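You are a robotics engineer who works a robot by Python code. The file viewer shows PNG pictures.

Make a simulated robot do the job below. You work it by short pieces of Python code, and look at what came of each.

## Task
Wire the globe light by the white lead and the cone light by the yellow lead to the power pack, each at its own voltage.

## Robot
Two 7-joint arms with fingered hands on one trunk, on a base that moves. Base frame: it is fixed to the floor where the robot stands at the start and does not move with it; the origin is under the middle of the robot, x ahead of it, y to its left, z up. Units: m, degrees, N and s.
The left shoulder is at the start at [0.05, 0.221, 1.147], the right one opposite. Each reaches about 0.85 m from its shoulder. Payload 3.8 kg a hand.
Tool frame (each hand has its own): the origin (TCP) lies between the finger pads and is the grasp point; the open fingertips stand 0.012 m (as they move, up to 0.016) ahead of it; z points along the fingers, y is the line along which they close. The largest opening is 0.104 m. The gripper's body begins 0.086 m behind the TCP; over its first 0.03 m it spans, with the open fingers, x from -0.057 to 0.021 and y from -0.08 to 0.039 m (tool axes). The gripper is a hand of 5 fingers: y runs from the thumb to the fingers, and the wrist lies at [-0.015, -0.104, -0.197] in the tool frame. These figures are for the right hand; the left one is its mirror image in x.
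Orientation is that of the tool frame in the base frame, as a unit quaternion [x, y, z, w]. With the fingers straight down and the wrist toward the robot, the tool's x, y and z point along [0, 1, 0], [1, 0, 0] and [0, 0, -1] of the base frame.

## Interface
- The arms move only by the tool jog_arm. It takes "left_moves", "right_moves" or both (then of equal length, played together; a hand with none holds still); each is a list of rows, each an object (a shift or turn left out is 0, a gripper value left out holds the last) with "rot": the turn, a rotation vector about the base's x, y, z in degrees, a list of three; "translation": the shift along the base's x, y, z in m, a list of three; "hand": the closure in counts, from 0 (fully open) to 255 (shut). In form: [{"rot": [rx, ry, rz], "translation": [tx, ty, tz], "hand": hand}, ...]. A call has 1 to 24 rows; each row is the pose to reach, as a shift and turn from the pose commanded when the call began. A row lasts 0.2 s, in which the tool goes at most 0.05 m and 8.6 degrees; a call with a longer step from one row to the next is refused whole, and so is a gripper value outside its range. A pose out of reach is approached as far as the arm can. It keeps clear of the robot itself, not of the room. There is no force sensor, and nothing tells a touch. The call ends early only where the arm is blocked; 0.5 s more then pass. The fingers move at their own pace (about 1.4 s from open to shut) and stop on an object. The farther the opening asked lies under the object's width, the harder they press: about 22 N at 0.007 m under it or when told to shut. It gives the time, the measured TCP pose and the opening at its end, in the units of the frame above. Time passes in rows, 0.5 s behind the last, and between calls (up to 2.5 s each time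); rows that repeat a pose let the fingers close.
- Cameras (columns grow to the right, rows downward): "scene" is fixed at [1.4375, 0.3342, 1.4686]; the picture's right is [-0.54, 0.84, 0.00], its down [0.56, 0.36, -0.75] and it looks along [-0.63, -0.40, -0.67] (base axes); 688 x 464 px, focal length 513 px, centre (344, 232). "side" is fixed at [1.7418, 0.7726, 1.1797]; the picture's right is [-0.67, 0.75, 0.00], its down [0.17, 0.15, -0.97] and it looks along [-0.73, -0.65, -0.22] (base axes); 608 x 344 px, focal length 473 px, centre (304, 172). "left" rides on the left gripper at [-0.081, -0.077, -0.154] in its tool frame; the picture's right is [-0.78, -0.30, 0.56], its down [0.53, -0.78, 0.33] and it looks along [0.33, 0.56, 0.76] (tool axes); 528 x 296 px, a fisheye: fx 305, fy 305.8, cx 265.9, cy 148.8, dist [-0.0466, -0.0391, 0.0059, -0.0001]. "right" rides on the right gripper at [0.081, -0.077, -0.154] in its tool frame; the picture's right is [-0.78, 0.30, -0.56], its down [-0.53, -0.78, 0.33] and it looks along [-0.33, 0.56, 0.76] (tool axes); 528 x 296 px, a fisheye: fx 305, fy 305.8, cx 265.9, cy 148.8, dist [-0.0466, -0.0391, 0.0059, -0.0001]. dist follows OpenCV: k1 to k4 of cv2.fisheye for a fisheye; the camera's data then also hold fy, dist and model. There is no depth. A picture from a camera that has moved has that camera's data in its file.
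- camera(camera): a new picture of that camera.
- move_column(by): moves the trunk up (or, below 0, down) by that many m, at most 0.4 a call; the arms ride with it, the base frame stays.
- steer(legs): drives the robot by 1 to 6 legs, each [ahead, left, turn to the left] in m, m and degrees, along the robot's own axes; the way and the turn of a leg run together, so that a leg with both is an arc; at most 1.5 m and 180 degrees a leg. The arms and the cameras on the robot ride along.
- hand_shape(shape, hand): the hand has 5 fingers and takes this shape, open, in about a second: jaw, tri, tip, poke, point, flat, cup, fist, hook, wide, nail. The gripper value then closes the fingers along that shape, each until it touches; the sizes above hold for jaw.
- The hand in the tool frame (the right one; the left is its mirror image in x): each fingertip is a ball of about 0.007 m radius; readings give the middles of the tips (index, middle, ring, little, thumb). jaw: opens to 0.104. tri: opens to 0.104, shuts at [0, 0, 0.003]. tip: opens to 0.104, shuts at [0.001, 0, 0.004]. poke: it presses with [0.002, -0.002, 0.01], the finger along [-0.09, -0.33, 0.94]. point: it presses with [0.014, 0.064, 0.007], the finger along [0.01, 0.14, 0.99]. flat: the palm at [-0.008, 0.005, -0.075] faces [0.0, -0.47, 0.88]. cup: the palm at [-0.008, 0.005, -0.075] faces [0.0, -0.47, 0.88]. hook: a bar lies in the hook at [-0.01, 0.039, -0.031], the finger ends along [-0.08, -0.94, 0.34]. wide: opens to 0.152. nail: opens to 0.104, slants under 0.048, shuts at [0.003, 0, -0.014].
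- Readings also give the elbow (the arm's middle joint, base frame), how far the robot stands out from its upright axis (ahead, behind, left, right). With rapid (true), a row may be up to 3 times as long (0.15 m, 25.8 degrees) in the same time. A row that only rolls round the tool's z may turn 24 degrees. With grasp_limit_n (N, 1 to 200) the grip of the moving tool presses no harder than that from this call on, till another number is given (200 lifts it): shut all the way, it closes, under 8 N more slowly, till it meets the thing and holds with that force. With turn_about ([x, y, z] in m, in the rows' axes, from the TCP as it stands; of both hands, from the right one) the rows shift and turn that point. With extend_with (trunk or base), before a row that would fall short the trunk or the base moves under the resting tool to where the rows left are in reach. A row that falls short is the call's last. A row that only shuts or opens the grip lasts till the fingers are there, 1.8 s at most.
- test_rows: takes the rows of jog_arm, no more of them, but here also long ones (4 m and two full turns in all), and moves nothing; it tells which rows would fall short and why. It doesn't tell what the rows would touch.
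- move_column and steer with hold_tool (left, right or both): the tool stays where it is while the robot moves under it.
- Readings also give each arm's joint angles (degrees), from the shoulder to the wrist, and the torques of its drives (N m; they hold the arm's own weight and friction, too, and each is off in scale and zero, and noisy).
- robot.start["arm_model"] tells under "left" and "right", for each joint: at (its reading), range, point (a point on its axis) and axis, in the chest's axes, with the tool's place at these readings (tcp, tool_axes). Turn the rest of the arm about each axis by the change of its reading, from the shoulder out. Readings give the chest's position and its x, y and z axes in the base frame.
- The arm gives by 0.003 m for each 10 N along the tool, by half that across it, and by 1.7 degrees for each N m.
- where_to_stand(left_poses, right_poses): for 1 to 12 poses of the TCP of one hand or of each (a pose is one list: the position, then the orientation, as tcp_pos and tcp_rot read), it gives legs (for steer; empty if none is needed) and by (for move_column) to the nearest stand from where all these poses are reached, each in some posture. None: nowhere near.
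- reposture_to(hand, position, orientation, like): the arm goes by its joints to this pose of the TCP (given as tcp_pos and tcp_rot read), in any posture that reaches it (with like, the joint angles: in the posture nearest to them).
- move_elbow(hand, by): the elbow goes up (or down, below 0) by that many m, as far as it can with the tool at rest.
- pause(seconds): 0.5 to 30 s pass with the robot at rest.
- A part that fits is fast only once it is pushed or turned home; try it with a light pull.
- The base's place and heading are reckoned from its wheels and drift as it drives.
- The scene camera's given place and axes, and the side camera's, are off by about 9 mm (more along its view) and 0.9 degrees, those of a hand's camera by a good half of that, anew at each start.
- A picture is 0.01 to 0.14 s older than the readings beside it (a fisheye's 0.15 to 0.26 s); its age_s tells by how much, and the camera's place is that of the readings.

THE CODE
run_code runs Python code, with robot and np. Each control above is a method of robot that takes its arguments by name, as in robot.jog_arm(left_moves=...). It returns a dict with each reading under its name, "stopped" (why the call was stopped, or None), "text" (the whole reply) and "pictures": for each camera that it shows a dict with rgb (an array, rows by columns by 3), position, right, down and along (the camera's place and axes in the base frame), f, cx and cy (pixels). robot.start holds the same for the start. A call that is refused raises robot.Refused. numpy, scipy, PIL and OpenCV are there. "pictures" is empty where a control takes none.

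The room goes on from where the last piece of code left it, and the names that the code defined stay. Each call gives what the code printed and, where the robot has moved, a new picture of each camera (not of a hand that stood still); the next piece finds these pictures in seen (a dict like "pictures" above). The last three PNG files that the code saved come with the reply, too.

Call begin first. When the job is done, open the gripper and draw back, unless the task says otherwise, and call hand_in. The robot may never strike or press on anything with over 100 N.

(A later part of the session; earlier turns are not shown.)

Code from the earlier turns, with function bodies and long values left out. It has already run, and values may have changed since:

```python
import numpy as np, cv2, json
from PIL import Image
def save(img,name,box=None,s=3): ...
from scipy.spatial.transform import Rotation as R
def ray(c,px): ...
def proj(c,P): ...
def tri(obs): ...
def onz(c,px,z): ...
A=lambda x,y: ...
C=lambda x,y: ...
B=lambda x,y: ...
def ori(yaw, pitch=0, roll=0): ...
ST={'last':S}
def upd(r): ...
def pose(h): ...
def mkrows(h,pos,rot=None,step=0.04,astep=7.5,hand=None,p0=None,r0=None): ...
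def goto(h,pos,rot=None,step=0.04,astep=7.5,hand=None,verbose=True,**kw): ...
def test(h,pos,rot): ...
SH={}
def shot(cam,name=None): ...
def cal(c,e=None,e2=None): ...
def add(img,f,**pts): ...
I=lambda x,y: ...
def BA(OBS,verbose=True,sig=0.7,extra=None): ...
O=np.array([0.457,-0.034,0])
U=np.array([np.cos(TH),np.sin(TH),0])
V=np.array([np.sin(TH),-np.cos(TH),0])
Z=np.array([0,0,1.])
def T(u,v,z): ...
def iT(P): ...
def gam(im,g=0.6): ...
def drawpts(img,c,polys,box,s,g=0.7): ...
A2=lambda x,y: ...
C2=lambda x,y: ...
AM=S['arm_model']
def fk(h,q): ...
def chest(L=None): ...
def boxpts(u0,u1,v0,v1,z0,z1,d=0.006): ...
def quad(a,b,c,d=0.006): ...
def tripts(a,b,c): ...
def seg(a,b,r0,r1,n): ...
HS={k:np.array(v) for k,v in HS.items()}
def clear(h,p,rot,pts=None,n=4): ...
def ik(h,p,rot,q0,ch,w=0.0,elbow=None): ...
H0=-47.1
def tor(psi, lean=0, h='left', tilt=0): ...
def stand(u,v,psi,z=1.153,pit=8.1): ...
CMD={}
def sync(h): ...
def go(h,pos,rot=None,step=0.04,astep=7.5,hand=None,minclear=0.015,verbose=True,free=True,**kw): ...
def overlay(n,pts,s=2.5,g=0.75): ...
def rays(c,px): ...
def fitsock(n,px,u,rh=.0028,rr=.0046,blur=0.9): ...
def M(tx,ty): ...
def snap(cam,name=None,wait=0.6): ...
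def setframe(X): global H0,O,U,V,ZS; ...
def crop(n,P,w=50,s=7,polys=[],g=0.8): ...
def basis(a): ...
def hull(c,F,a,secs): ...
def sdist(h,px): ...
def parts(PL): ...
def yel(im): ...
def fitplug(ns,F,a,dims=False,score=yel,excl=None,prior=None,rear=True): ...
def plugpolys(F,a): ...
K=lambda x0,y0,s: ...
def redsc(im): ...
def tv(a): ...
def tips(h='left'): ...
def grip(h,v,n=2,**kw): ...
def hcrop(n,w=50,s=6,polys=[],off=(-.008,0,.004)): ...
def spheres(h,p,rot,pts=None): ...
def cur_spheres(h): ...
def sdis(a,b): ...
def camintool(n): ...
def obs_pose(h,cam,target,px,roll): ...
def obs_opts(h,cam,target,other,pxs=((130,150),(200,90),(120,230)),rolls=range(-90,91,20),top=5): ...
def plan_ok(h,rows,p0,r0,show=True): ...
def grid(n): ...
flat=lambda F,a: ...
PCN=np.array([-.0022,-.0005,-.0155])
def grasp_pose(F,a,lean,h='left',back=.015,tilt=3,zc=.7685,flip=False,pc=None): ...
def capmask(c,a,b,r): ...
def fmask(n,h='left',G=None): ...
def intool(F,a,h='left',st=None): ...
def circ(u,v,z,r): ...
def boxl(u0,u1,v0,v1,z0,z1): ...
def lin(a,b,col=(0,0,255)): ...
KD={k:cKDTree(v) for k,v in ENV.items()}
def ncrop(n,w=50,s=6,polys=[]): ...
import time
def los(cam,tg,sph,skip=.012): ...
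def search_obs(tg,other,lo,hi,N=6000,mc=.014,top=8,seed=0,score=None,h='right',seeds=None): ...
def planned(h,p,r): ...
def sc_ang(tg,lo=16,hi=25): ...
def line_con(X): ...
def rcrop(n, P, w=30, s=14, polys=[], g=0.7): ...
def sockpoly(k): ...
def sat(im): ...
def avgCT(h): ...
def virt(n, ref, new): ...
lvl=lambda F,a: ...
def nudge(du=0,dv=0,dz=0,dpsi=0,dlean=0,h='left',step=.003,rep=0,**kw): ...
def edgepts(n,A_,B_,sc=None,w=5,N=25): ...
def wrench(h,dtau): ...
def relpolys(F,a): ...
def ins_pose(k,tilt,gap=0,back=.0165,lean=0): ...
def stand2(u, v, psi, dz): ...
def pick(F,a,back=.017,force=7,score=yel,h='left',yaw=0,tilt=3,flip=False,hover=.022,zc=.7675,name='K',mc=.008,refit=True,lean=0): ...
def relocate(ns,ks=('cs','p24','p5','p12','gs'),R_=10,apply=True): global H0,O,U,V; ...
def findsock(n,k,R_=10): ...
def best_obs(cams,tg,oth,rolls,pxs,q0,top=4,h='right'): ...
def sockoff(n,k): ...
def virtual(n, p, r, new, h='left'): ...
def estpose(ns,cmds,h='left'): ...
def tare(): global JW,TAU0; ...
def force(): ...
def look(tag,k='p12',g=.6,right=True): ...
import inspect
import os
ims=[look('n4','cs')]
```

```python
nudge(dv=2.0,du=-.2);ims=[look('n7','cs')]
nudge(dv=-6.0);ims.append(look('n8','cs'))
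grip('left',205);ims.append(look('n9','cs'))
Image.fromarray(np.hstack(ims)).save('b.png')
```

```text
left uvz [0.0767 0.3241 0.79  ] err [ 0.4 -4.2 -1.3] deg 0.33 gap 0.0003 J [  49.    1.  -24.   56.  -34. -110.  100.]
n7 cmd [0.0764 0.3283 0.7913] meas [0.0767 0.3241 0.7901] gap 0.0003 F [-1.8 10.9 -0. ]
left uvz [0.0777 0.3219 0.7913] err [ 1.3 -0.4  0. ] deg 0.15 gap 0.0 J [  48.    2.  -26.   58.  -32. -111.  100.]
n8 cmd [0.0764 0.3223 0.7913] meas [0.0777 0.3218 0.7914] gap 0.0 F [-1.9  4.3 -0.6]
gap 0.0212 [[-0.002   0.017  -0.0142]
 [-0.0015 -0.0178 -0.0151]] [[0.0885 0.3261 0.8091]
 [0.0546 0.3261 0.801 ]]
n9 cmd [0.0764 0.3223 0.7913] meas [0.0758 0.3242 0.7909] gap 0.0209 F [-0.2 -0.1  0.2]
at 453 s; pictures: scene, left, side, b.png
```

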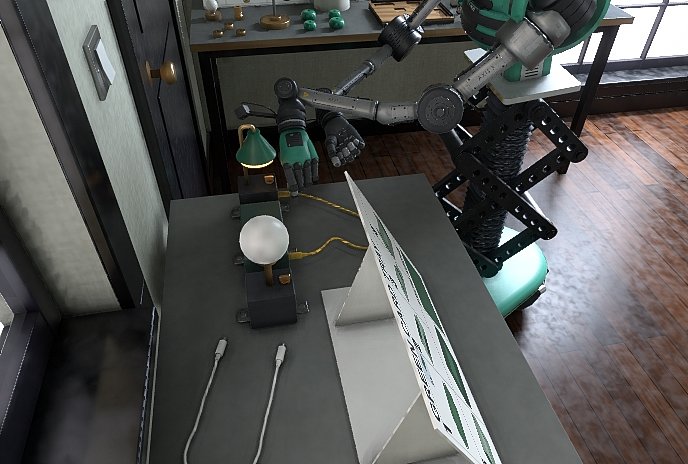

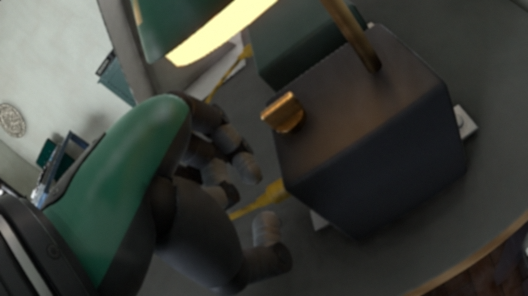

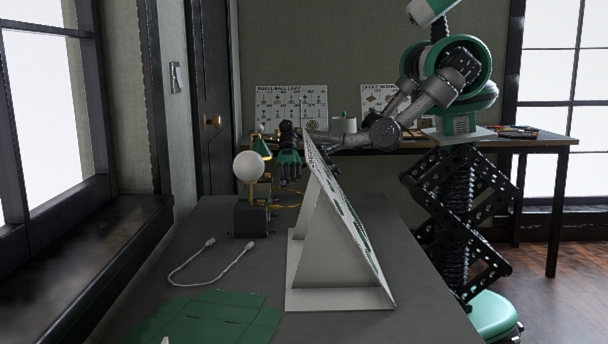

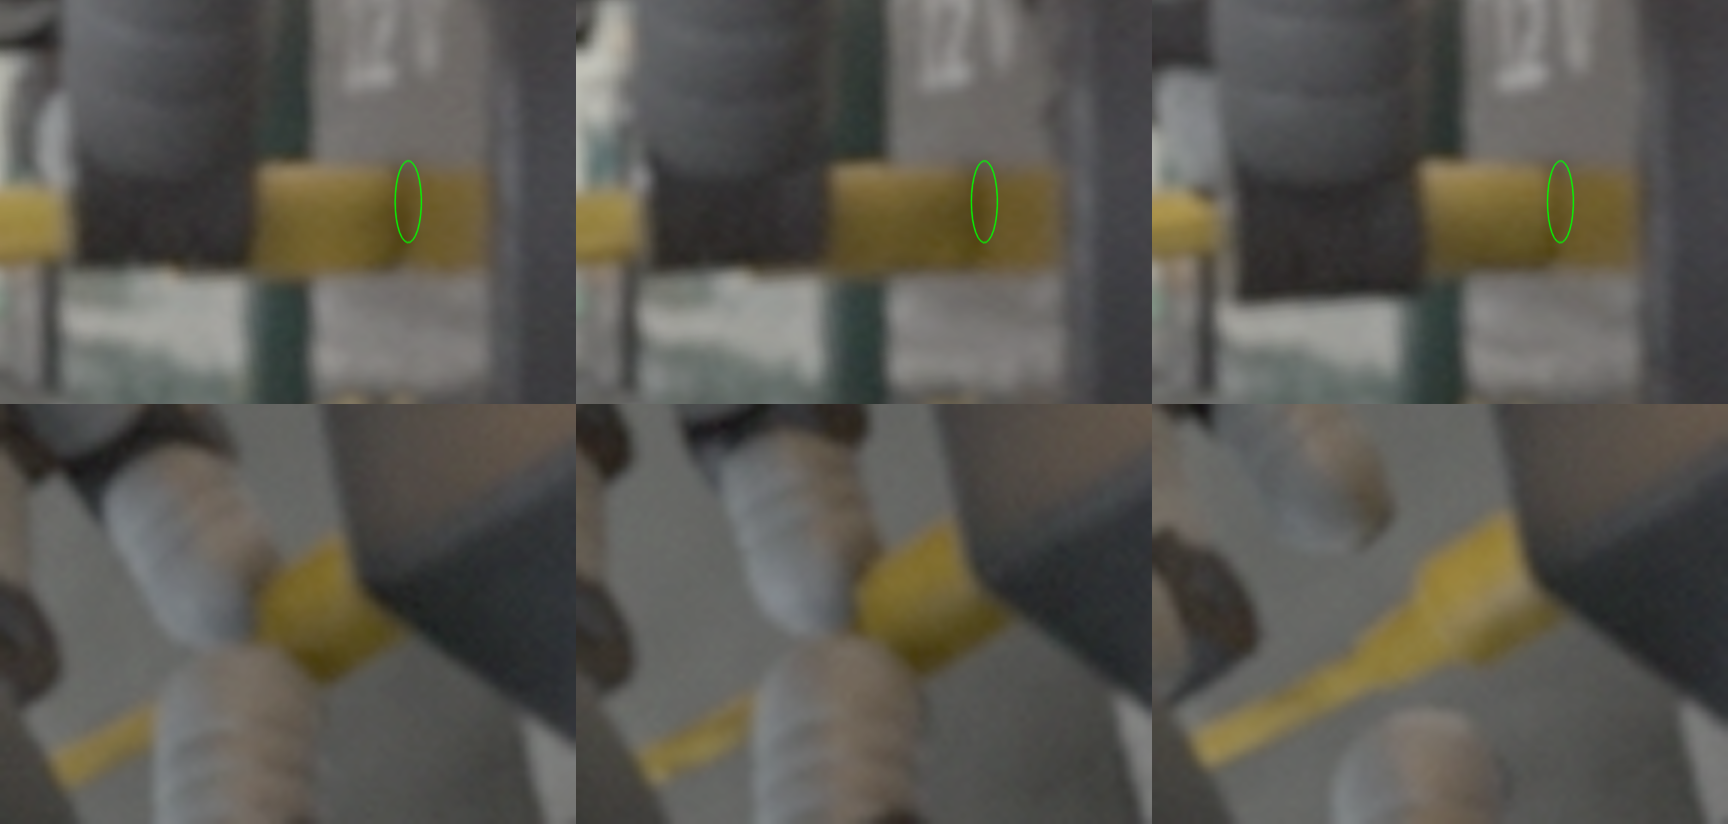

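```python
p0,r0=CMD['left']
go('left',p0-0.015*V+0.012*Z,r0,step=.005,minclear=None)
go('left',p0-0.05*V+0.04*Z,r0,step=.012,minclear=0.003)
im=look('n10','cs')
save(im,'b.png',None,1)
print({k:(len(t.data),np.round(t.data.min(0),3),np.round(t.data.max(0),3)) for k,t in KD.items()})
print({k:np.round(v,3) for k,v in HS.items()})
```

```text
left uvz [0.0766 0.3063 0.8032] err [ 0.3 -1.  -0.1] deg 0.11 gap 0.0209 J [  45.    4.  -26.   66.  -33. -115.   98.]
left uvz [0.0764 0.2725 0.8298] err [-0.   0.2 -1.5] deg 0.2 gap 0.0209 J [  36.   -4.  -14.   80.  -53. -115.   85.]
n10 cmd [0.0764 0.2724 0.8308] meas [0.0766 0.2728 0.8298] gap 0.0209 F [ 0.3  1.  -1.6]
{'board': (7437, array([0.333, 0.115, 0.762]), array([0.747, 0.307, 1.03 ])), 'globe': (1660, array([0.328, 0.361, 0.84 ]), array([0.403, 0.437, 0.977])), 'gbase': (754, array([0.333, 0.357, 0.762]), array([0.393, 0.428, 0.838])), 'gsw': (84, array([0.352, 0.362, 0.843]), array([0.378, 0.384, 0.858])), 'pack': (1486, array([0.138, 0.357, 0.762]), array([0.298, 0.438, 0.838])), 'cbase': (754, array([0.043, 0.357, 0.762]), array([0.103, 0.428, 0.838])), 'csw': (84, array([0.06 , 0.362, 0.843]), array([0.086, 0.384, 0.858])), 'cone': (812, array([0.035, 0.343, 0.84 ]), array([0.111, 0.42 , 0.98 ])), 'wall': (5865, array([-0.5  ,  0.58 ,  0.762]), array([1.2 , 0.58, 1.5 ])), 'table': (11704, array([0.   , 0.   , 0.762]), array([1.2  , 0.6  , 0.762]))}
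{'palm': array([[-0.01 ,  0.018, -0.068,  0.014],
       [-0.008,  0.003, -0.08 ,  0.016],
       [-0.005, -0.011, -0.092,  0.018],
       [-0.003, -0.026, -0.103,  0.02 ],
       [ 0.   , -0.04 , -0.115,  0.022],
       [ 0.01 ,  0.018, -0.068,  0.014],
       [ 0.01 ,  0.003, -0.08 ,  0.016],
       [ 0.011, -0.011, -0.092,  0.018],
       [ 0.012, -0.026, -0.103,  0.02 ],
       [ 0.012, -0.04 , -0.115,  0.022],
       [ 0.028,  0.018, -0.068,  0.014],
       [ 0.027,  0.003, -0.08 ,  0.016],
       [ 0.025, -0.011, -0.092,  0.018],
       [ 0.024, -0.026, -0.103,  0.02 ],
       [ 0.023, -0.04 , -0.115,  0.022],
       [ 0.044,  0.018, -0.068,  0.014],
       [ 0.041,  0.003, -0.08 ,  0.016],
       [ 0.038, -0.011, -0.092,  0.018],
       [ 0.035, -0.026, -0.103,  0.02 ],
       [ 0.032, -0.04 , -0.115,  0.022]]), 'curl': array([[ 0.01 ,  0.022, -0.062,  0.01 ],
       [ 0.01 ,  0.025, -0.048,  0.01 ],
       [ 0.01 ,  0.027, -0.035,  0.009],
       [ 0.01 ,  0.03 , -0.021,  0.009],
       [ 0.01 ,  0.03 , -0.021,  0.009],
       [ 0.01 ,  0.015, -0.025,  0.008],
       [ 0.01 ,  0.   , -0.029,  0.008],
       [ 0.03 ,  0.022, -0.062,  0.01 ],
       [ 0.03 ,  0.025, -0.049,  0.01 ],
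       [ 0.03 ,  0.027, -0.037,  0.009],
       [ 0.03 ,  0.03 , -0.024,  0.009],
       [ 0.03 ,  0.03 , -0.024,  0.009],
       [ 0.03 ,  0.015, -0.028,  0.008],
       [ 0.03 ,  0.   , -0.032,  0.008],
       [ 0.048,  0.022, -0.062,  0.01 ],
       [ 0.048,  0.025, -0.053,  0.01 ],
       [ 0.048,  0.027, -0.043,  0.009],
       [ 0.048,  0.03 , -0.034,  0.009],
       [ 0.048,  0.03 , -0.034,  0.009],
       [ 0.048,  0.015, -0.038,  0.008],
       [ 0.048,  0.   , -0.042,  0.008]]), 'idx': array([[-0.011,  0.022, -0.062,  0.01 ],
       [-0.009,  0.026, -0.052,  0.009],
       [-0.008,  0.03 , -0.042,  0.009],
       [-0.006,  0.034, -0.032,  0.008],
       [-0.005,  0.03 , -0.024,  0.008],
       [-0.004,  0.026, -0.016,  0.008]]), 'thumb': array([[-0.002, -0.04 , -0.09 ,  0.021],
       [-0.002, -0.04 , -0.072,  0.018],
       [-0.002, -0.04 , -0.055,  0.015],
       [-0.002, -0.04 , -0.045,  0.011],
       [-0.002, -0.037, -0.034,  0.01 ],
       [-0.003, -0.033, -0.022,  0.009]]), 'flange': array([[ 0.015, -0.055, -0.13 ,  0.04 ],
       [ 0.015, -0.07 , -0.15 ,  0.04 ],
       [ 0.015, -0.085, -0.17 ,  0.04 ]]), 'wrist': array([[ 0.015, -0.104, -0.197,  0.055]]), 'cam': array([[-0.087, -0.082, -0.164,  0.022],
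       [-0.065, -0.081, -0.163,  0.019],
       [-0.042, -0.081, -0.161,  0.015],
       [-0.02 , -0.08 , -0.16 ,  0.012]])}
at 456 s; pictures: scene, left, side, b.png
```

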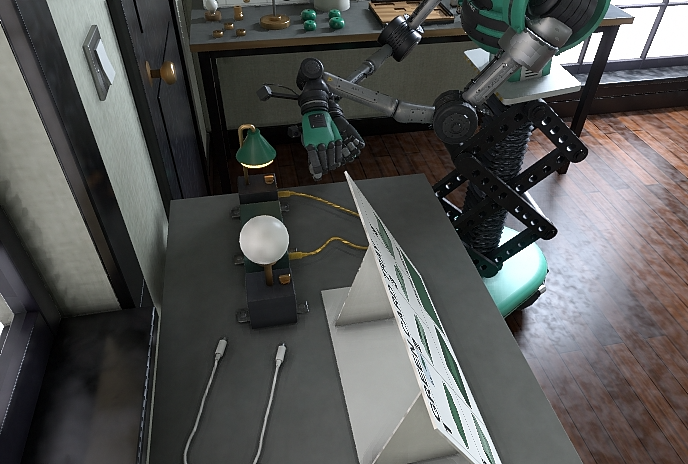

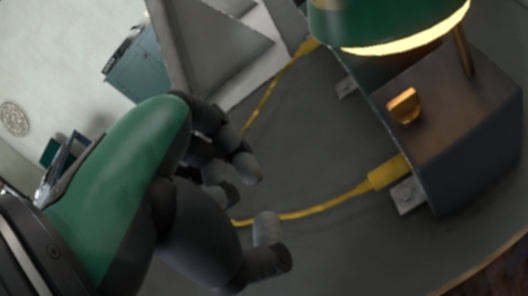

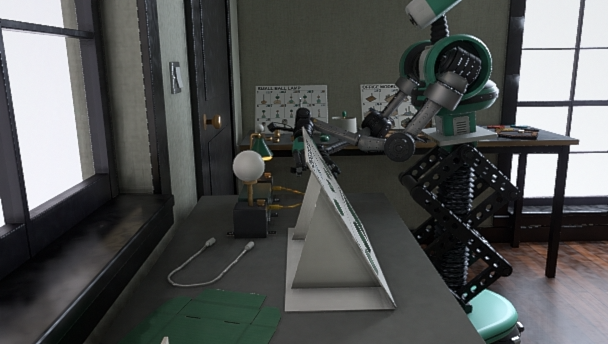

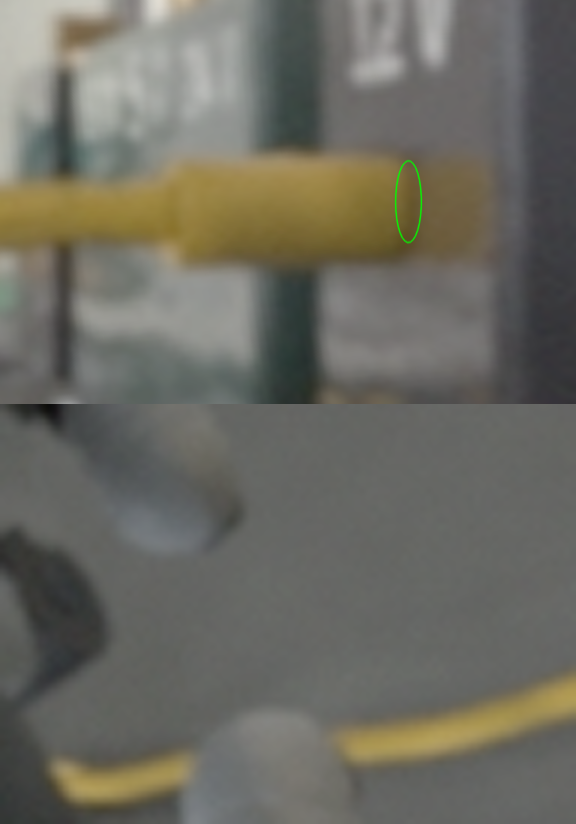

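```python
p0,r0=CMD['right']
go('right',p0-0.13*U,r0,step=.025,minclear=0.003)
go('right',p0-0.30*U,r0,step=.04,minclear=0.003)
snap('scene','sW');shot('side','dW')
save(SH['sW']['rgb'],'a.png',(170,280,350,464),5)
save(SH['dW']['rgb'],'b.png',(150,190,310,310),6)
print({h:np.array(AM[h]['range']).tolist() for h in AM})
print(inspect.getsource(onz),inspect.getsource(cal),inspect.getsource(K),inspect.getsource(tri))
print(ST['last']['text'])
```

```text
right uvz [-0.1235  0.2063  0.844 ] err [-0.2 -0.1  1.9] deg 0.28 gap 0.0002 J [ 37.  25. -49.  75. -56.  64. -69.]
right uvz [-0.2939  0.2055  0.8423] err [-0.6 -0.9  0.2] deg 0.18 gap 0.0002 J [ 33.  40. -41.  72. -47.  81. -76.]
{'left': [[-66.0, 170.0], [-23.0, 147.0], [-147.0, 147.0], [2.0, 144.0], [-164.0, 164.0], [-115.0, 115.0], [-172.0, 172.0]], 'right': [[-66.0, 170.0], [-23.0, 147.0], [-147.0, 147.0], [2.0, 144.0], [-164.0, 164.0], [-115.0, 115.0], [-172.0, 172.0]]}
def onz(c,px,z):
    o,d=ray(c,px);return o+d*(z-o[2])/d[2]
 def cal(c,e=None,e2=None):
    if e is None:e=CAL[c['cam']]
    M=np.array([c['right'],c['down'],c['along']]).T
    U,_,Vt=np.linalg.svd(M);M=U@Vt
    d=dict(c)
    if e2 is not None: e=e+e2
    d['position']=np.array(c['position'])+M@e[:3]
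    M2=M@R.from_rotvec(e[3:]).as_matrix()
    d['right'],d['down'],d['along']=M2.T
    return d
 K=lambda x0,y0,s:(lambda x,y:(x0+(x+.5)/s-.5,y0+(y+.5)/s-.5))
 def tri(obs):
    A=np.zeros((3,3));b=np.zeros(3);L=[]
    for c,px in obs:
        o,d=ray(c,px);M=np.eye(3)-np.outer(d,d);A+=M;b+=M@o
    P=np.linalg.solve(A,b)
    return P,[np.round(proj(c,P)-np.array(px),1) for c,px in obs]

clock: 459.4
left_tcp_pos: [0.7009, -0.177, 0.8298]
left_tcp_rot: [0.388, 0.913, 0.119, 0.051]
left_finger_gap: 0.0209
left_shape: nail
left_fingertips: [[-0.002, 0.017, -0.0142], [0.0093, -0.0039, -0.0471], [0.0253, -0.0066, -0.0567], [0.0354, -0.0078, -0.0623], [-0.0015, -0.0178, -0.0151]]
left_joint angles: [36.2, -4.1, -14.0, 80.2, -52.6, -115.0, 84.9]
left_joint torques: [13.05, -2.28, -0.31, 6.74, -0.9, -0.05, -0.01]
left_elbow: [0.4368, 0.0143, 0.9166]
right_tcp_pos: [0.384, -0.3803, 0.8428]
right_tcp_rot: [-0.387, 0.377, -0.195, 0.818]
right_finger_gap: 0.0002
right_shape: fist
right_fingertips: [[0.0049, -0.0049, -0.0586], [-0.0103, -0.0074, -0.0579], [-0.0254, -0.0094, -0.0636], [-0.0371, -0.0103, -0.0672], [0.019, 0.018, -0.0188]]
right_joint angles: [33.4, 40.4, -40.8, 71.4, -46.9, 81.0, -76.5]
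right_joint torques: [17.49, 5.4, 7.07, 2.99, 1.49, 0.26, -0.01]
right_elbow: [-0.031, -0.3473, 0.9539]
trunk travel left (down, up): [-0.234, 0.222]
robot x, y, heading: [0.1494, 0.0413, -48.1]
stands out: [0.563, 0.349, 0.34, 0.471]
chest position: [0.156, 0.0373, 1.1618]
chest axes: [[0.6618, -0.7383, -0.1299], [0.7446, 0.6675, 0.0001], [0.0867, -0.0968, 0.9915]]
at 459 s; pictures: scene, right, side, a.png, b.png
```

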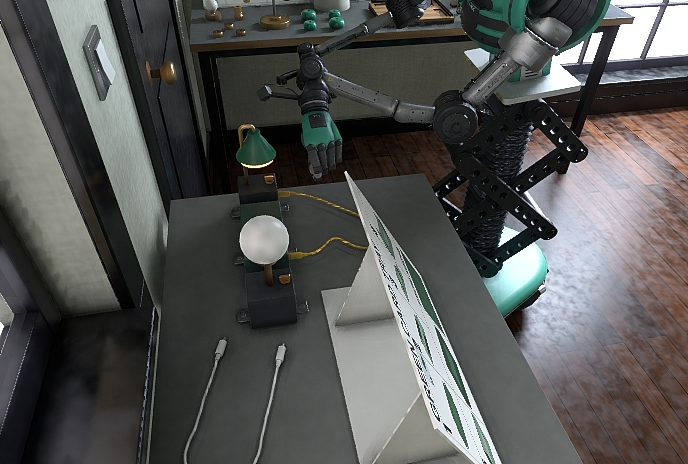

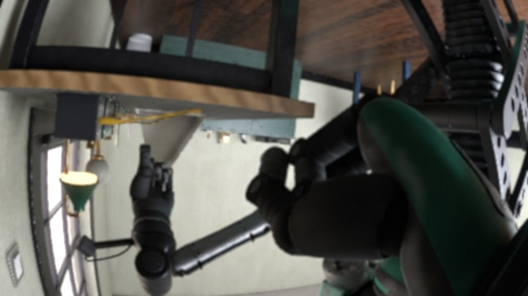

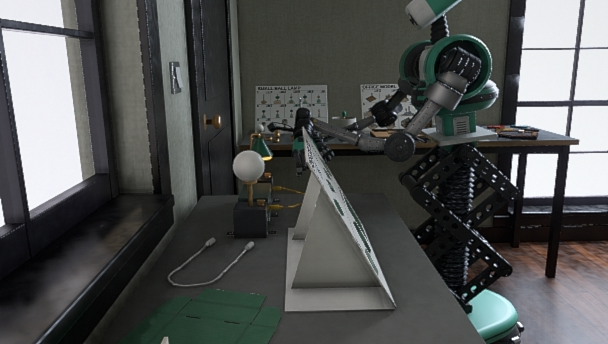

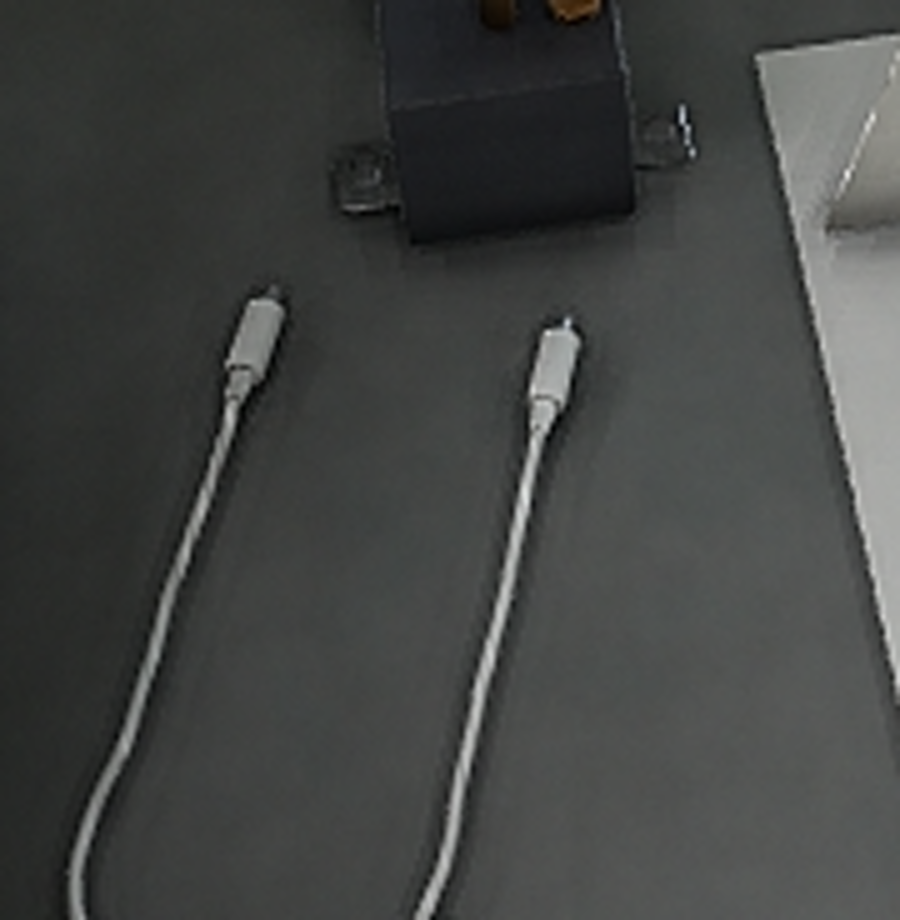

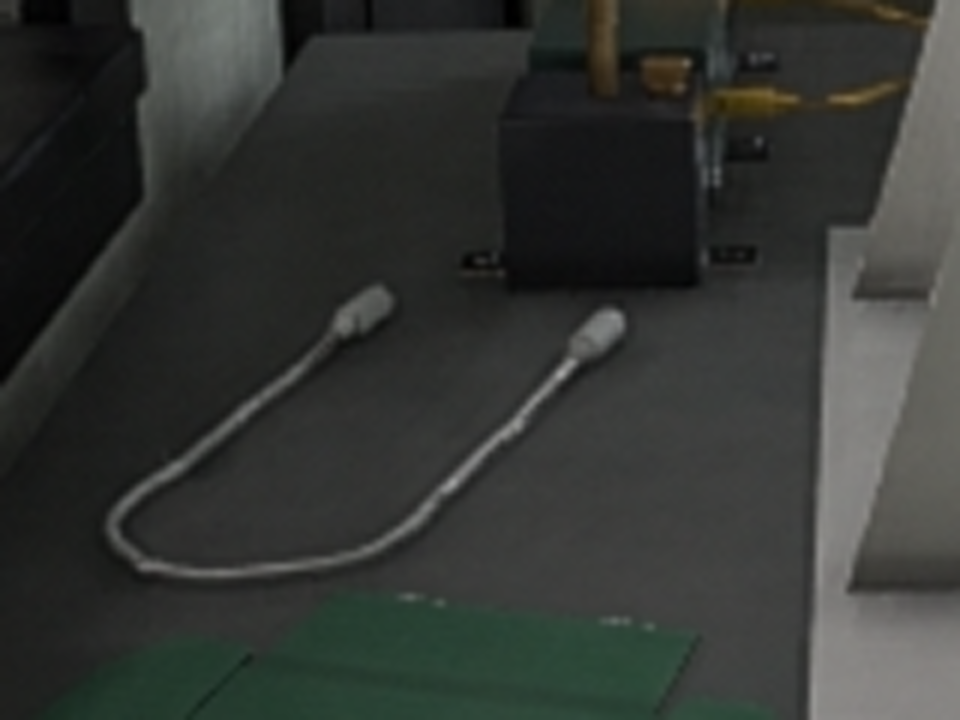

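```python
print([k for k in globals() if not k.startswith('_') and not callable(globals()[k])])
print(O,U,V,H0)
c=cal(SH['sW']);k=K(170,280,5)
for nm,px,z in [('wb front',k(563,331),.767),('wb rear',k(546,400),.767),('wa front',k(267,303),.767),('wa rear',k(243,370),.767),('gbase fr corner',k(635,212),.76),('gbase back corner',k(411,243),.76),('plate corner',k(756,54),.763),('support',k(829,231),.763)]:
    print(nm,iT(onz(c,px,z)))
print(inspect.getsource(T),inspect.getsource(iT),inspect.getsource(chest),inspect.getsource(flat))
```

```text
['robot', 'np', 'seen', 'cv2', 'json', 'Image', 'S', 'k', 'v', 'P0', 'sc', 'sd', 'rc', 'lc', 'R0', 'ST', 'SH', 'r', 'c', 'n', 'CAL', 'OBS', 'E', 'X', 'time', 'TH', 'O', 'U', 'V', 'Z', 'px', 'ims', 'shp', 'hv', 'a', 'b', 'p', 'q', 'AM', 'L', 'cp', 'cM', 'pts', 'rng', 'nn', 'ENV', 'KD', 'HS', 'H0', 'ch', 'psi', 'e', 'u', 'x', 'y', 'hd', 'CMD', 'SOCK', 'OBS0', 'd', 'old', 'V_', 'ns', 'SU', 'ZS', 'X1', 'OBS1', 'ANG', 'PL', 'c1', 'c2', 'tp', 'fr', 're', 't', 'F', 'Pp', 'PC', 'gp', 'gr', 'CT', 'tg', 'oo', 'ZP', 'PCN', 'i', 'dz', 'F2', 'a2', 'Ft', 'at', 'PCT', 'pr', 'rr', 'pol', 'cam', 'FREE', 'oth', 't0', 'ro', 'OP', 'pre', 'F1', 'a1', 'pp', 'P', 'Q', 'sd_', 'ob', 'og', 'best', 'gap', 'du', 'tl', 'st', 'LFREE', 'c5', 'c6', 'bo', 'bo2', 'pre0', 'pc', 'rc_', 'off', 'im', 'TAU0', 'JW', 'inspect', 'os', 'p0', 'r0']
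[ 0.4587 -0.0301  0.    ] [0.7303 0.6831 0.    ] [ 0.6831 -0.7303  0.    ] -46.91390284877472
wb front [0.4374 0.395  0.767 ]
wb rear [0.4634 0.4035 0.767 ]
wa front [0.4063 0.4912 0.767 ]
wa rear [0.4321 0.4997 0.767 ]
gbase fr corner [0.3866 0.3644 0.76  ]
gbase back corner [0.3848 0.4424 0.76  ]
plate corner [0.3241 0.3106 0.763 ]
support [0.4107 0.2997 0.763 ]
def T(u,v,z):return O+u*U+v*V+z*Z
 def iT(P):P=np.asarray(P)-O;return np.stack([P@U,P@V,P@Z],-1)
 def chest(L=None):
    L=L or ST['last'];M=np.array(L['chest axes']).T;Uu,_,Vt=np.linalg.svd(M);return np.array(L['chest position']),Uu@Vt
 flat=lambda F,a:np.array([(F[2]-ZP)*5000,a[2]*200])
at 459 s; pictures: none, as the robot has not moved
```

```python
SCF=(O.copy()-0.007*U+0.010*V,U.copy(),V.copy())
def sT(px,z,cam='scene'):
    P=onz(cal(SH['sW' if cam=='scene' else 'dW']),px,z)-SCF[0];return np.array([P@SCF[1],P@SCF[2],z])
wbF=sT(k(563,331),.767);wbR=sT(k(546,400),.767);wba=(wbF-wbR)/np.linalg.norm(wbF-wbR)
print(wbF,wba,PCN)
def gpose(Ft,at,h,flip,tilt,lean,yaw=0,back=.017,zc=.7675):
    F=T(*Ft);a=at[0]*U+at[1]*V
    gp,gr=grasp_pose(F,a,lean,h,back,tilt,zc,flip,PCN);pc=PCN*[1 if h=='left' else -1,1,1];G=gp+gr.apply(pc);gr=R.from_euler('z',yaw,degrees=True)*gr;return G-gr.apply(pc),gr
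for h in('left','right'):
  for flip in(0,1):
    for tilt in (-10,3,12):
      for lean in(-10,0,10):
        p,r=gpose(wbF,wba,h,bool(flip),tilt,lean)
        cl=[c for c in clear(h,p,r,None,12) if c[2]!='table'][:3]
        print(h,flip,tilt,lean,cl)
```

```text
[0.4444 0.385  0.767 ] [-0.9508 -0.3097  0.    ] [-0.0022 -0.0005 -0.0155]
left 0 -10 -10 [(0.022, 'wrist', 'board'), (0.03, 'palm', 'gbase'), (0.033, 'idx', 'gbase')]
left 0 -10 0 [(0.031, 'wrist', 'board'), (0.033, 'cam', 'globe'), (0.038, 'palm', 'gbase')]
left 0 -10 10 [(0.038, 'cam', 'globe'), (0.043, 'wrist', 'board'), (0.046, 'idx', 'gbase')]
left 0 3 -10 [(-0.002, 'wrist', 'board'), (0.002, 'cam', 'board'), (0.033, 'palm', 'gbase')]
left 0 3 0 [(0.002, 'cam', 'board'), (0.006, 'wrist', 'board'), (0.041, 'palm', 'gbase')]
left 0 3 10 [(0.017, 'wrist', 'board'), (0.023, 'cam', 'board'), (0.042, 'thumb', 'board')]
left 0 12 -10 [(-0.013, 'wrist', 'board'), (-0.011, 'cam', 'board'), (0.033, 'thumb', 'board')]
left 0 12 0 [(-0.013, 'cam', 'board'), (-0.005, 'wrist', 'board'), (0.035, 'thumb', 'board')]
left 0 12 10 [(0.004, 'wrist', 'board'), (0.011, 'cam', 'board'), (0.036, 'thumb', 'board')]
left 1 -10 -10 [(0.019, 'curl', 'gbase'), (0.02, 'wrist', 'globe'), (0.022, 'flange', 'globe')]
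left 1 -10 0 [(-0.011, 'wrist', 'globe'), (-0.005, 'flange', 'globe'), (0.013, 'palm', 'gbase')]
left 1 -10 10 [(-0.04, 'wrist', 'globe'), (-0.031, 'flange', 'globe'), (-0.001, 'palm', 'gbase')]
left 1 3 -10 [(0.017, 'curl', 'gbase'), (0.021, 'palm', 'gbase'), (0.023, 'wrist', 'wall')]
left 1 3 0 [(0.007, 'palm', 'gbase'), (0.01, 'wrist', 'globe'), (0.012, 'curl', 'gbase')]
left 1 3 10 [(-0.008, 'palm', 'gbase'), (-0.008, 'wrist', 'globe'), (-0.002, 'flange', 'globe')]
left 1 12 -10 [(-0.0, 'wrist', 'wall'), (0.015, 'curl', 'gbase'), (0.016, 'palm', 'gbase')]
left 1 12 0 [(0.001, 'palm', 'gbase'), (0.008, 'wrist', 'wall'), (0.01, 'curl', 'gbase')]
left 1 12 10 [(-0.014, 'palm', 'gbase'), (-0.003, 'flange', 'gbase'), (0.006, 'curl', 'gbase')]
right 0 -10 -10 [(-0.018, 'cam', 'globe'), (-0.011, 'wrist', 'globe'), (0.0, 'flange', 'globe')]
right 0 -10 0 [(-0.012, 'cam', 'globe'), (0.02, 'wrist', 'globe'), (0.029, 'flange', 'globe')]
right 0 -10 10 [(-0.02, 'cam', 'globe'), (0.041, 'idx', 'board'), (0.049, 'curl', 'board')]
right 0 3 -10 [(0.009, 'cam', 'globe'), (0.013, 'wrist', 'globe'), (0.02, 'flange', 'globe')]
right 0 3 0 [(-0.002, 'cam', 'globe'), (0.022, 'wrist', 'wall'), (0.033, 'thumb', 'gbase')]
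right 0 3 10 [(0.001, 'cam', 'globe'), (0.013, 'wrist', 'wall'), (0.046, 'thumb', 'gbase')]
right 0 12 -10 [(0.006, 'wrist', 'wall'), (0.021, 'palm', 'gbase'), (0.021, 'thumb', 'gbase')]
right 0 12 0 [(-0.002, 'wrist', 'wall'), (0.025, 'cam', 'globe'), (0.032, 'thumb', 'gbase')]
right 0 12 10 [(-0.01, 'wrist', 'wall'), (0.023, 'cam', 'globe'), (0.028, 'flange', 'wall')]
right 1 -10 -10 [(0.004, 'curl', 'gbase'), (0.01, 'palm', 'gbase'), (0.031, 'wrist', 'board')]
right 1 -10 0 [(0.001, 'curl', 'gbase'), (0.001, 'palm', 'gbase'), (0.022, 'wrist', 'board')]
right 1 -10 10 [(-0.006, 'palm', 'gbase'), (-0.004, 'curl', 'gbase'), (0.014, 'palm', 'gsw')]
right 1 3 -10 [(0.005, 'wrist', 'board'), (0.006, 'curl', 'gbase'), (0.014, 'palm', 'gbase')]
right 1 3 0 [(-0.003, 'wrist', 'board'), (0.002, 'curl', 'gbase'), (0.005, 'palm', 'gbase')]
right 1 3 10 [(-0.008, 'wrist', 'board'), (-0.003, 'curl', 'gbase'), (-0.003, 'palm', 'gbase')]
right 1 12 -10 [(-0.008, 'wrist', 'board'), (0.008, 'curl', 'gbase'), (0.017, 'palm', 'gbase')]
right 1 12 0 [(-0.015, 'wrist', 'board'), (0.003, 'curl', 'gbase'), (0.008, 'palm', 'gbase')]
right 1 12 10 [(-0.019, 'wrist', 'board'), (-0.001, 'curl', 'gbase'), (-0.001, 'palm', 'gbase')]
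at 459 s; pictures: none, as the robot has not moved
```

```python
cp,cM=chest();pts=cp+fk('left',ST['last']['left_joint angles'])[2]@cM.T
print(iT(pts),np.linalg.norm(pts[3]-pts[1]),np.linalg.norm(pts[5]-pts[3]))
def armclear(pts):
    a=np.vstack([np.array(seg(pts[3],pts[5],.035,.035,12)),np.array([(*pts[3],.07)]),np.array(seg(pts[1],pts[3],.06,.045,8))]);ct=iT(a[:,:3])
    return min(float((t.query(ct)[0]-a[:,3]).min()) for e,t in KD.items())
def ikset(h,p,r,ch,n=10,seed=0):
    rg=np.array(AM[h]['range']);g=np.random.default_rng(seed);out=[]
    for i in range(n):
        q0=np.array([g.uniform(0,90),g.uniform(0,100),g.uniform(-90,90),g.uniform(20,100),g.uniform(-120,120),g.uniform(-100,100),g.uniform(-140,140)])
        q,e,pts=ik(h,p,r,q0,ch)
        if e<1:out.append((armclear(pts),float(np.minimum(q-rg[:,0],rg[:,1]-q).min()),np.round(q),iT(pts[3])))
    return out
t0=time.time()
p,r=gpose(wbF,wba,'left',False,-7,10)
print(iT(p),iT(p+r.apply([.015,-.104,-.197])),clear('left',p,r,None,8))
for psi in(0,-30,-60,-90):
  for u in (.25,.4,.55,.7):
    for dz in (.1,.2):
        o=ikset('left',p,r,stand2(u,-.24,psi,dz),8)
        if o:
            b=max(o,key=lambda x:min(x[0],.06)+min(x[1],25)/1000);print(psi,u,dz,len(o),'cl %.3f..%.3f'%(min(x[0] for x in o),max(x[0] for x in o)),round(b[1]),b[2],b[3])
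print(time.time()-t0)
```

```text
[[-0.0238 -0.2134  1.1569]
 [ 0.0452 -0.2119  1.1569]
 [ 0.0381 -0.17    1.0803]
 [ 0.0137 -0.0475  0.9158]
 [-0.0156  0.0573  0.922 ]
 [-0.0757  0.2594  0.9948]
 [-0.0324  0.2589  0.9608]] 0.29346983227933954 0.3292782552083143
[0.4605 0.3888 0.7519] [0.5335 0.3292 0.9543] [(-0.003, 'curl', 'table'), (-0.002, 'idx', 'table'), (0.007, 'thumb', 'table'), (0.033, 'palm', 'table'), (0.036, 'wrist', 'board'), (0.045, 'cam', 'globe'), (0.046, 'cam', 'board'), (0.046, 'thumb', 'board')]
-30 0.25 0.1 5 cl -0.033..-0.022 32 [ 20.   9.  48.  71.  19. -71. -38.] [0.4348 0.0163 0.9865]
-30 0.25 0.2 5 cl -0.033..-0.028 22 [ 43.  18. 107.  24. -29. -43. -69.] [0.4515 0.0863 1.1617]
-30 0.4 0.1 8 cl -0.027..-0.022 28 [ 19.   5.  25.  74.  15. -64. -15.] [0.5613 0.0017 0.9807]
-30 0.4 0.2 4 cl -0.033..-0.028 27 [ 43.  32. -86.  29. 106. -18.  -4.] [0.6116 0.0961 1.1741]
-30 0.55 0.1 6 cl -0.030..-0.023 21 [ 29.  -2.  13.  61.   1. -56.   1.] [0.6466 0.0234 1.0037]
-60 0.25 0.1 7 cl -0.031..-0.002 44 [  -0.   98.  -85.   81.  -93.  -26. -128.] [0.4851 0.2183 1.261 ]
-60 0.25 0.2 7 cl -0.031..-0.007 32 [  20.   74. -115.   55.   86.   27.   61.] [0.4746 0.2008 1.2522]
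-60 0.4 0.1 8 cl -0.032..0.000 18 [  72.   97. -129.   92.    3.  -10.  124.] [0.6513 0.2082 1.2375]
-60 0.4 0.2 8 cl -0.032..-0.003 33 [  38.   72. -114.   66.  128.   12.   13.] [0.591  0.2152 1.2583]
-60 0.55 0.1 8 cl -0.032..-0.006 55 [ 41.  81. -85.  89.  33. -26.  96.] [0.7396 0.2329 1.193 ]
-60 0.55 0.2 6 cl -0.031..-0.011 58 [ 31.  59. -85.  60.  33. -16.  95.] [0.6962 0.2029 1.2118]
-60 0.7 0.1 8 cl -0.033..-0.002 23 [  78.   55. -124.   72.   49.  -28.  101.] [0.7505 0.2466 1.1884]
-60 0.7 0.2 6 cl -0.029..-0.023 20 [ 37.   8.  57.  22. -28. -27.   8.] [0.6762 0.1045 1.1491]
-90 0.25 0.1 6 cl -0.033..-0.004 24 [ -20.   73. -123.   67.  123.   70.   70.] [0.2837 0.2524 1.1549]
-90 0.25 0.2 7 cl -0.029..-0.010 33 [ -33.   58. -101.   43.  -64.  -53. -109.] [0.3496 0.2128 1.2018]
-90 0.4 0.1 7 cl -0.033..0.012 45 [ -17.   94.  -98.   89.  -60.  -49. -127.] [0.3845 0.2744 1.2432]
-90 0.4 0.2 7 cl -0.031..0.008 33 [ -33.   76.  -75.   69.  -61.  -37. -132.] [0.4479 0.2568 1.2643]
-90 0.55 0.1 8 cl -0.027..0.014 24 [  19.  102. -105.   97.  140.   27.   22.] [0.5435 0.2728 1.279 ]
-90 0.55 0.2 8 cl -0.030..0.011 22 [  21.   79. -116.   74.  142.   27.   28.] [0.5339 0.2632 1.2773]
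-90 0.7 0.1 8 cl -0.030..0.012 34 [  53.   95. -113.   90.   19.  -23.  137.] [0.6843 0.2743 1.2424]
-90 0.7 0.2 6 cl -0.033..0.005 9 [ -16.   65.  -35.   64. -155.   22.  -70.] [0.7117 0.2398 1.2169]
37.29947853088379
at 459 s; pictures: none, as the robot has not moved
```

```python
def sP(uvz):
    uvz=np.array(uvz,float);return SCF[0]+uvz[...,0:1]*SCF[1]+uvz[...,1:2]*SCF[2]+uvz[...,2:3]*Z
def drawl(n,lines,s=2,g=.6):
    im=(255*(SH[n]['rgb']/255.)**g).astype(np.uint8);im=cv2.resize(im,None,fx=s,fy=s,interpolation=cv2.INTER_CUBIC);c=cal(SH[n])
    for a,b,col in lines:
        pa,pb=[(np.array(proj(c,sP(x)))+.5)*s-.5 for x in(a,b)];cv2.line(im,tuple(np.round(pa).astype(int)),tuple(np.round(pb).astype(int)),col,1,cv2.LINE_AA)
    return im
ln=[((0,.6,.76),(.9,.6,.76),(0,255,0)),((0,0,.76),(.9,0,.76),(0,255,0)),((0,0,.76),(0,.6,.76),(0,255,0))]
Image.fromarray(drawl('sW',ln)).save('a.png');Image.fromarray(drawl('dW',ln)).save('b.png')
for tilt in(-3,3):
  for lean in(-20,-15,-10):
    for yaw in(-15,0,15):
        p,r=gpose(wbF,wba,'left',True,tilt,lean,yaw);print('Lf',tilt,lean,yaw,[c for c in clear('left',p,r,None,12) if c[2]!='table'][:3])
for tilt in(3,10):
  for lean in(-10,0,10,20):
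    for yaw in(-15,0,15):
        p,r=gpose(wbF,wba,'right',False,tilt,lean,yaw);print('R',tilt,lean,yaw,[c for c in clear('right',p,r,None,12) if c[2]!='table'][:3])
```

```text
Lf -3 -20 -15 [(0.029, 'curl', 'gbase'), (0.03, 'wrist', 'wall'), (0.034, 'cam', 'wall')]
Lf -3 -20 0 [(0.024, 'curl', 'gbase'), (0.031, 'wrist', 'wall'), (0.036, 'palm', 'gbase')]
Lf -3 -20 15 [(0.019, 'curl', 'gbase'), (0.029, 'palm', 'gbase'), (0.039, 'wrist', 'wall')]
Lf -3 -15 -15 [(0.02, 'wrist', 'globe'), (0.022, 'flange', 'globe'), (0.026, 'curl', 'gbase')]
Lf -3 -15 0 [(0.021, 'curl', 'gbase'), (0.03, 'palm', 'gbase'), (0.036, 'wrist', 'wall')]
Lf -3 -15 15 [(0.016, 'curl', 'gbase'), (0.024, 'palm', 'gbase'), (0.039, 'wrist', 'wall')]
Lf -3 -10 -15 [(0.005, 'wrist', 'globe'), (0.01, 'flange', 'globe'), (0.023, 'curl', 'gbase')]
Lf -3 -10 0 [(0.018, 'curl', 'gbase'), (0.024, 'palm', 'gbase'), (0.025, 'flange', 'globe')]
Lf -3 -10 15 [(0.014, 'curl', 'gbase'), (0.018, 'palm', 'gbase'), (0.036, 'palm', 'gsw')]
Lf 3 -20 -15 [(0.016, 'wrist', 'wall'), (0.024, 'cam', 'wall'), (0.027, 'curl', 'gbase')]
Lf 3 -20 0 [(0.014, 'wrist', 'wall'), (0.023, 'curl', 'gbase'), (0.034, 'palm', 'gbase')]
Lf 3 -20 15 [(0.02, 'curl', 'gbase'), (0.02, 'wrist', 'wall'), (0.029, 'palm', 'gbase')]
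Lf 3 -15 -15 [(0.024, 'curl', 'gbase'), (0.024, 'flange', 'gbase'), (0.024, 'flange', 'globe')]
Lf 3 -15 0 [(0.019, 'wrist', 'wall'), (0.02, 'curl', 'gbase'), (0.028, 'palm', 'gbase')]
Lf 3 -15 15 [(0.017, 'curl', 'gbase'), (0.021, 'wrist', 'wall'), (0.024, 'palm', 'gbase')]
Lf 3 -10 -15 [(0.011, 'wrist', 'globe'), (0.014, 'flange', 'globe'), (0.018, 'flange', 'gbase')]
Lf 3 -10 0 [(0.017, 'curl', 'gbase'), (0.021, 'palm', 'gbase'), (0.023, 'wrist', 'wall')]
Lf 3 -10 15 [(0.014, 'curl', 'gbase'), (0.018, 'palm', 'gbase'), (0.021, 'wrist', 'wall')]
R 3 -10 -15 [(-0.011, 'wrist', 'globe'), (-0.004, 'cam', 'globe'), (-0.001, 'flange', 'globe')]
R 3 -10 0 [(0.009, 'cam', 'globe'), (0.013, 'wrist', 'globe'), (0.02, 'flange', 'globe')]
R 3 -10 15 [(0.023, 'wrist', 'wall'), (0.029, 'cam', 'globe'), (0.032, 'thumb', 'gbase')]
R 3 0 -15 [(-0.018, 'cam', 'globe'), (0.014, 'wrist', 'globe'), (0.022, 'flange', 'globe')]
R 3 0 0 [(-0.002, 'cam', 'globe'), (0.022, 'wrist', 'wall'), (0.033, 'thumb', 'gbase')]
R 3 0 15 [(0.021, 'cam', 'globe'), (0.021, 'wrist', 'wall'), (0.045, 'curl', 'board')]
R 3 10 -15 [(-0.02, 'cam', 'globe'), (0.014, 'wrist', 'wall'), (0.034, 'thumb', 'gbase')]
R 3 10 0 [(0.001, 'cam', 'globe'), (0.013, 'wrist', 'wall'), (0.046, 'thumb', 'gbase')]
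R 3 10 15 [(0.02, 'wrist', 'wall'), (0.025, 'cam', 'globe'), (0.045, 'curl', 'board')]
R 3 20 -15 [(-0.006, 'cam', 'globe'), (-0.001, 'wrist', 'wall'), (0.036, 'flange', 'wall')]
R 3 20 0 [(0.004, 'wrist', 'wall'), (0.017, 'cam', 'globe'), (0.041, 'flange', 'wall')]
R 3 20 15 [(0.018, 'wrist', 'wall'), (0.039, 'cam', 'globe'), (0.045, 'curl', 'board')]
R 10 -10 -15 [(0.006, 'wrist', 'globe'), (0.009, 'flange', 'gbase'), (0.009, 'thumb', 'gbase')]
R 10 -10 0 [(0.011, 'wrist', 'wall'), (0.021, 'thumb', 'gbase'), (0.022, 'palm', 'gbase')]
R 10 -10 15 [(0.002, 'wrist', 'wall'), (0.032, 'palm', 'gbase'), (0.034, 'thumb', 'gbase')]
R 10 0 -15 [(0.002, 'cam', 'globe'), (0.014, 'wrist', 'wall'), (0.019, 'thumb', 'gbase')]
R 10 0 0 [(0.003, 'wrist', 'wall'), (0.019, 'cam', 'globe'), (0.032, 'thumb', 'gbase')]
R 10 0 15 [(0.001, 'wrist', 'wall'), (0.039, 'flange', 'wall'), (0.041, 'cam', 'globe')]
R 10 10 -15 [(-0.004, 'cam', 'globe'), (-0.002, 'wrist', 'wall'), (0.03, 'thumb', 'gbase')]
R 10 10 0 [(-0.005, 'wrist', 'wall'), (0.018, 'cam', 'globe'), (0.033, 'flange', 'wall')]
R 10 10 15 [(-0.001, 'wrist', 'wall'), (0.038, 'flange', 'wall'), (0.042, 'cam', 'globe')]
R 10 20 -15 [(-0.015, 'wrist', 'wall'), (0.005, 'cam', 'globe'), (0.023, 'flange', 'wall')]
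R 10 20 0 [(-0.014, 'wrist', 'wall'), (0.026, 'flange', 'wall'), (0.029, 'cam', 'globe')]
R 10 20 15 [(-0.002, 'wrist', 'wall'), (0.037, 'flange', 'wall'), (0.046, 'curl', 'board')]
at 459 s; pictures: a.png, b.png
```

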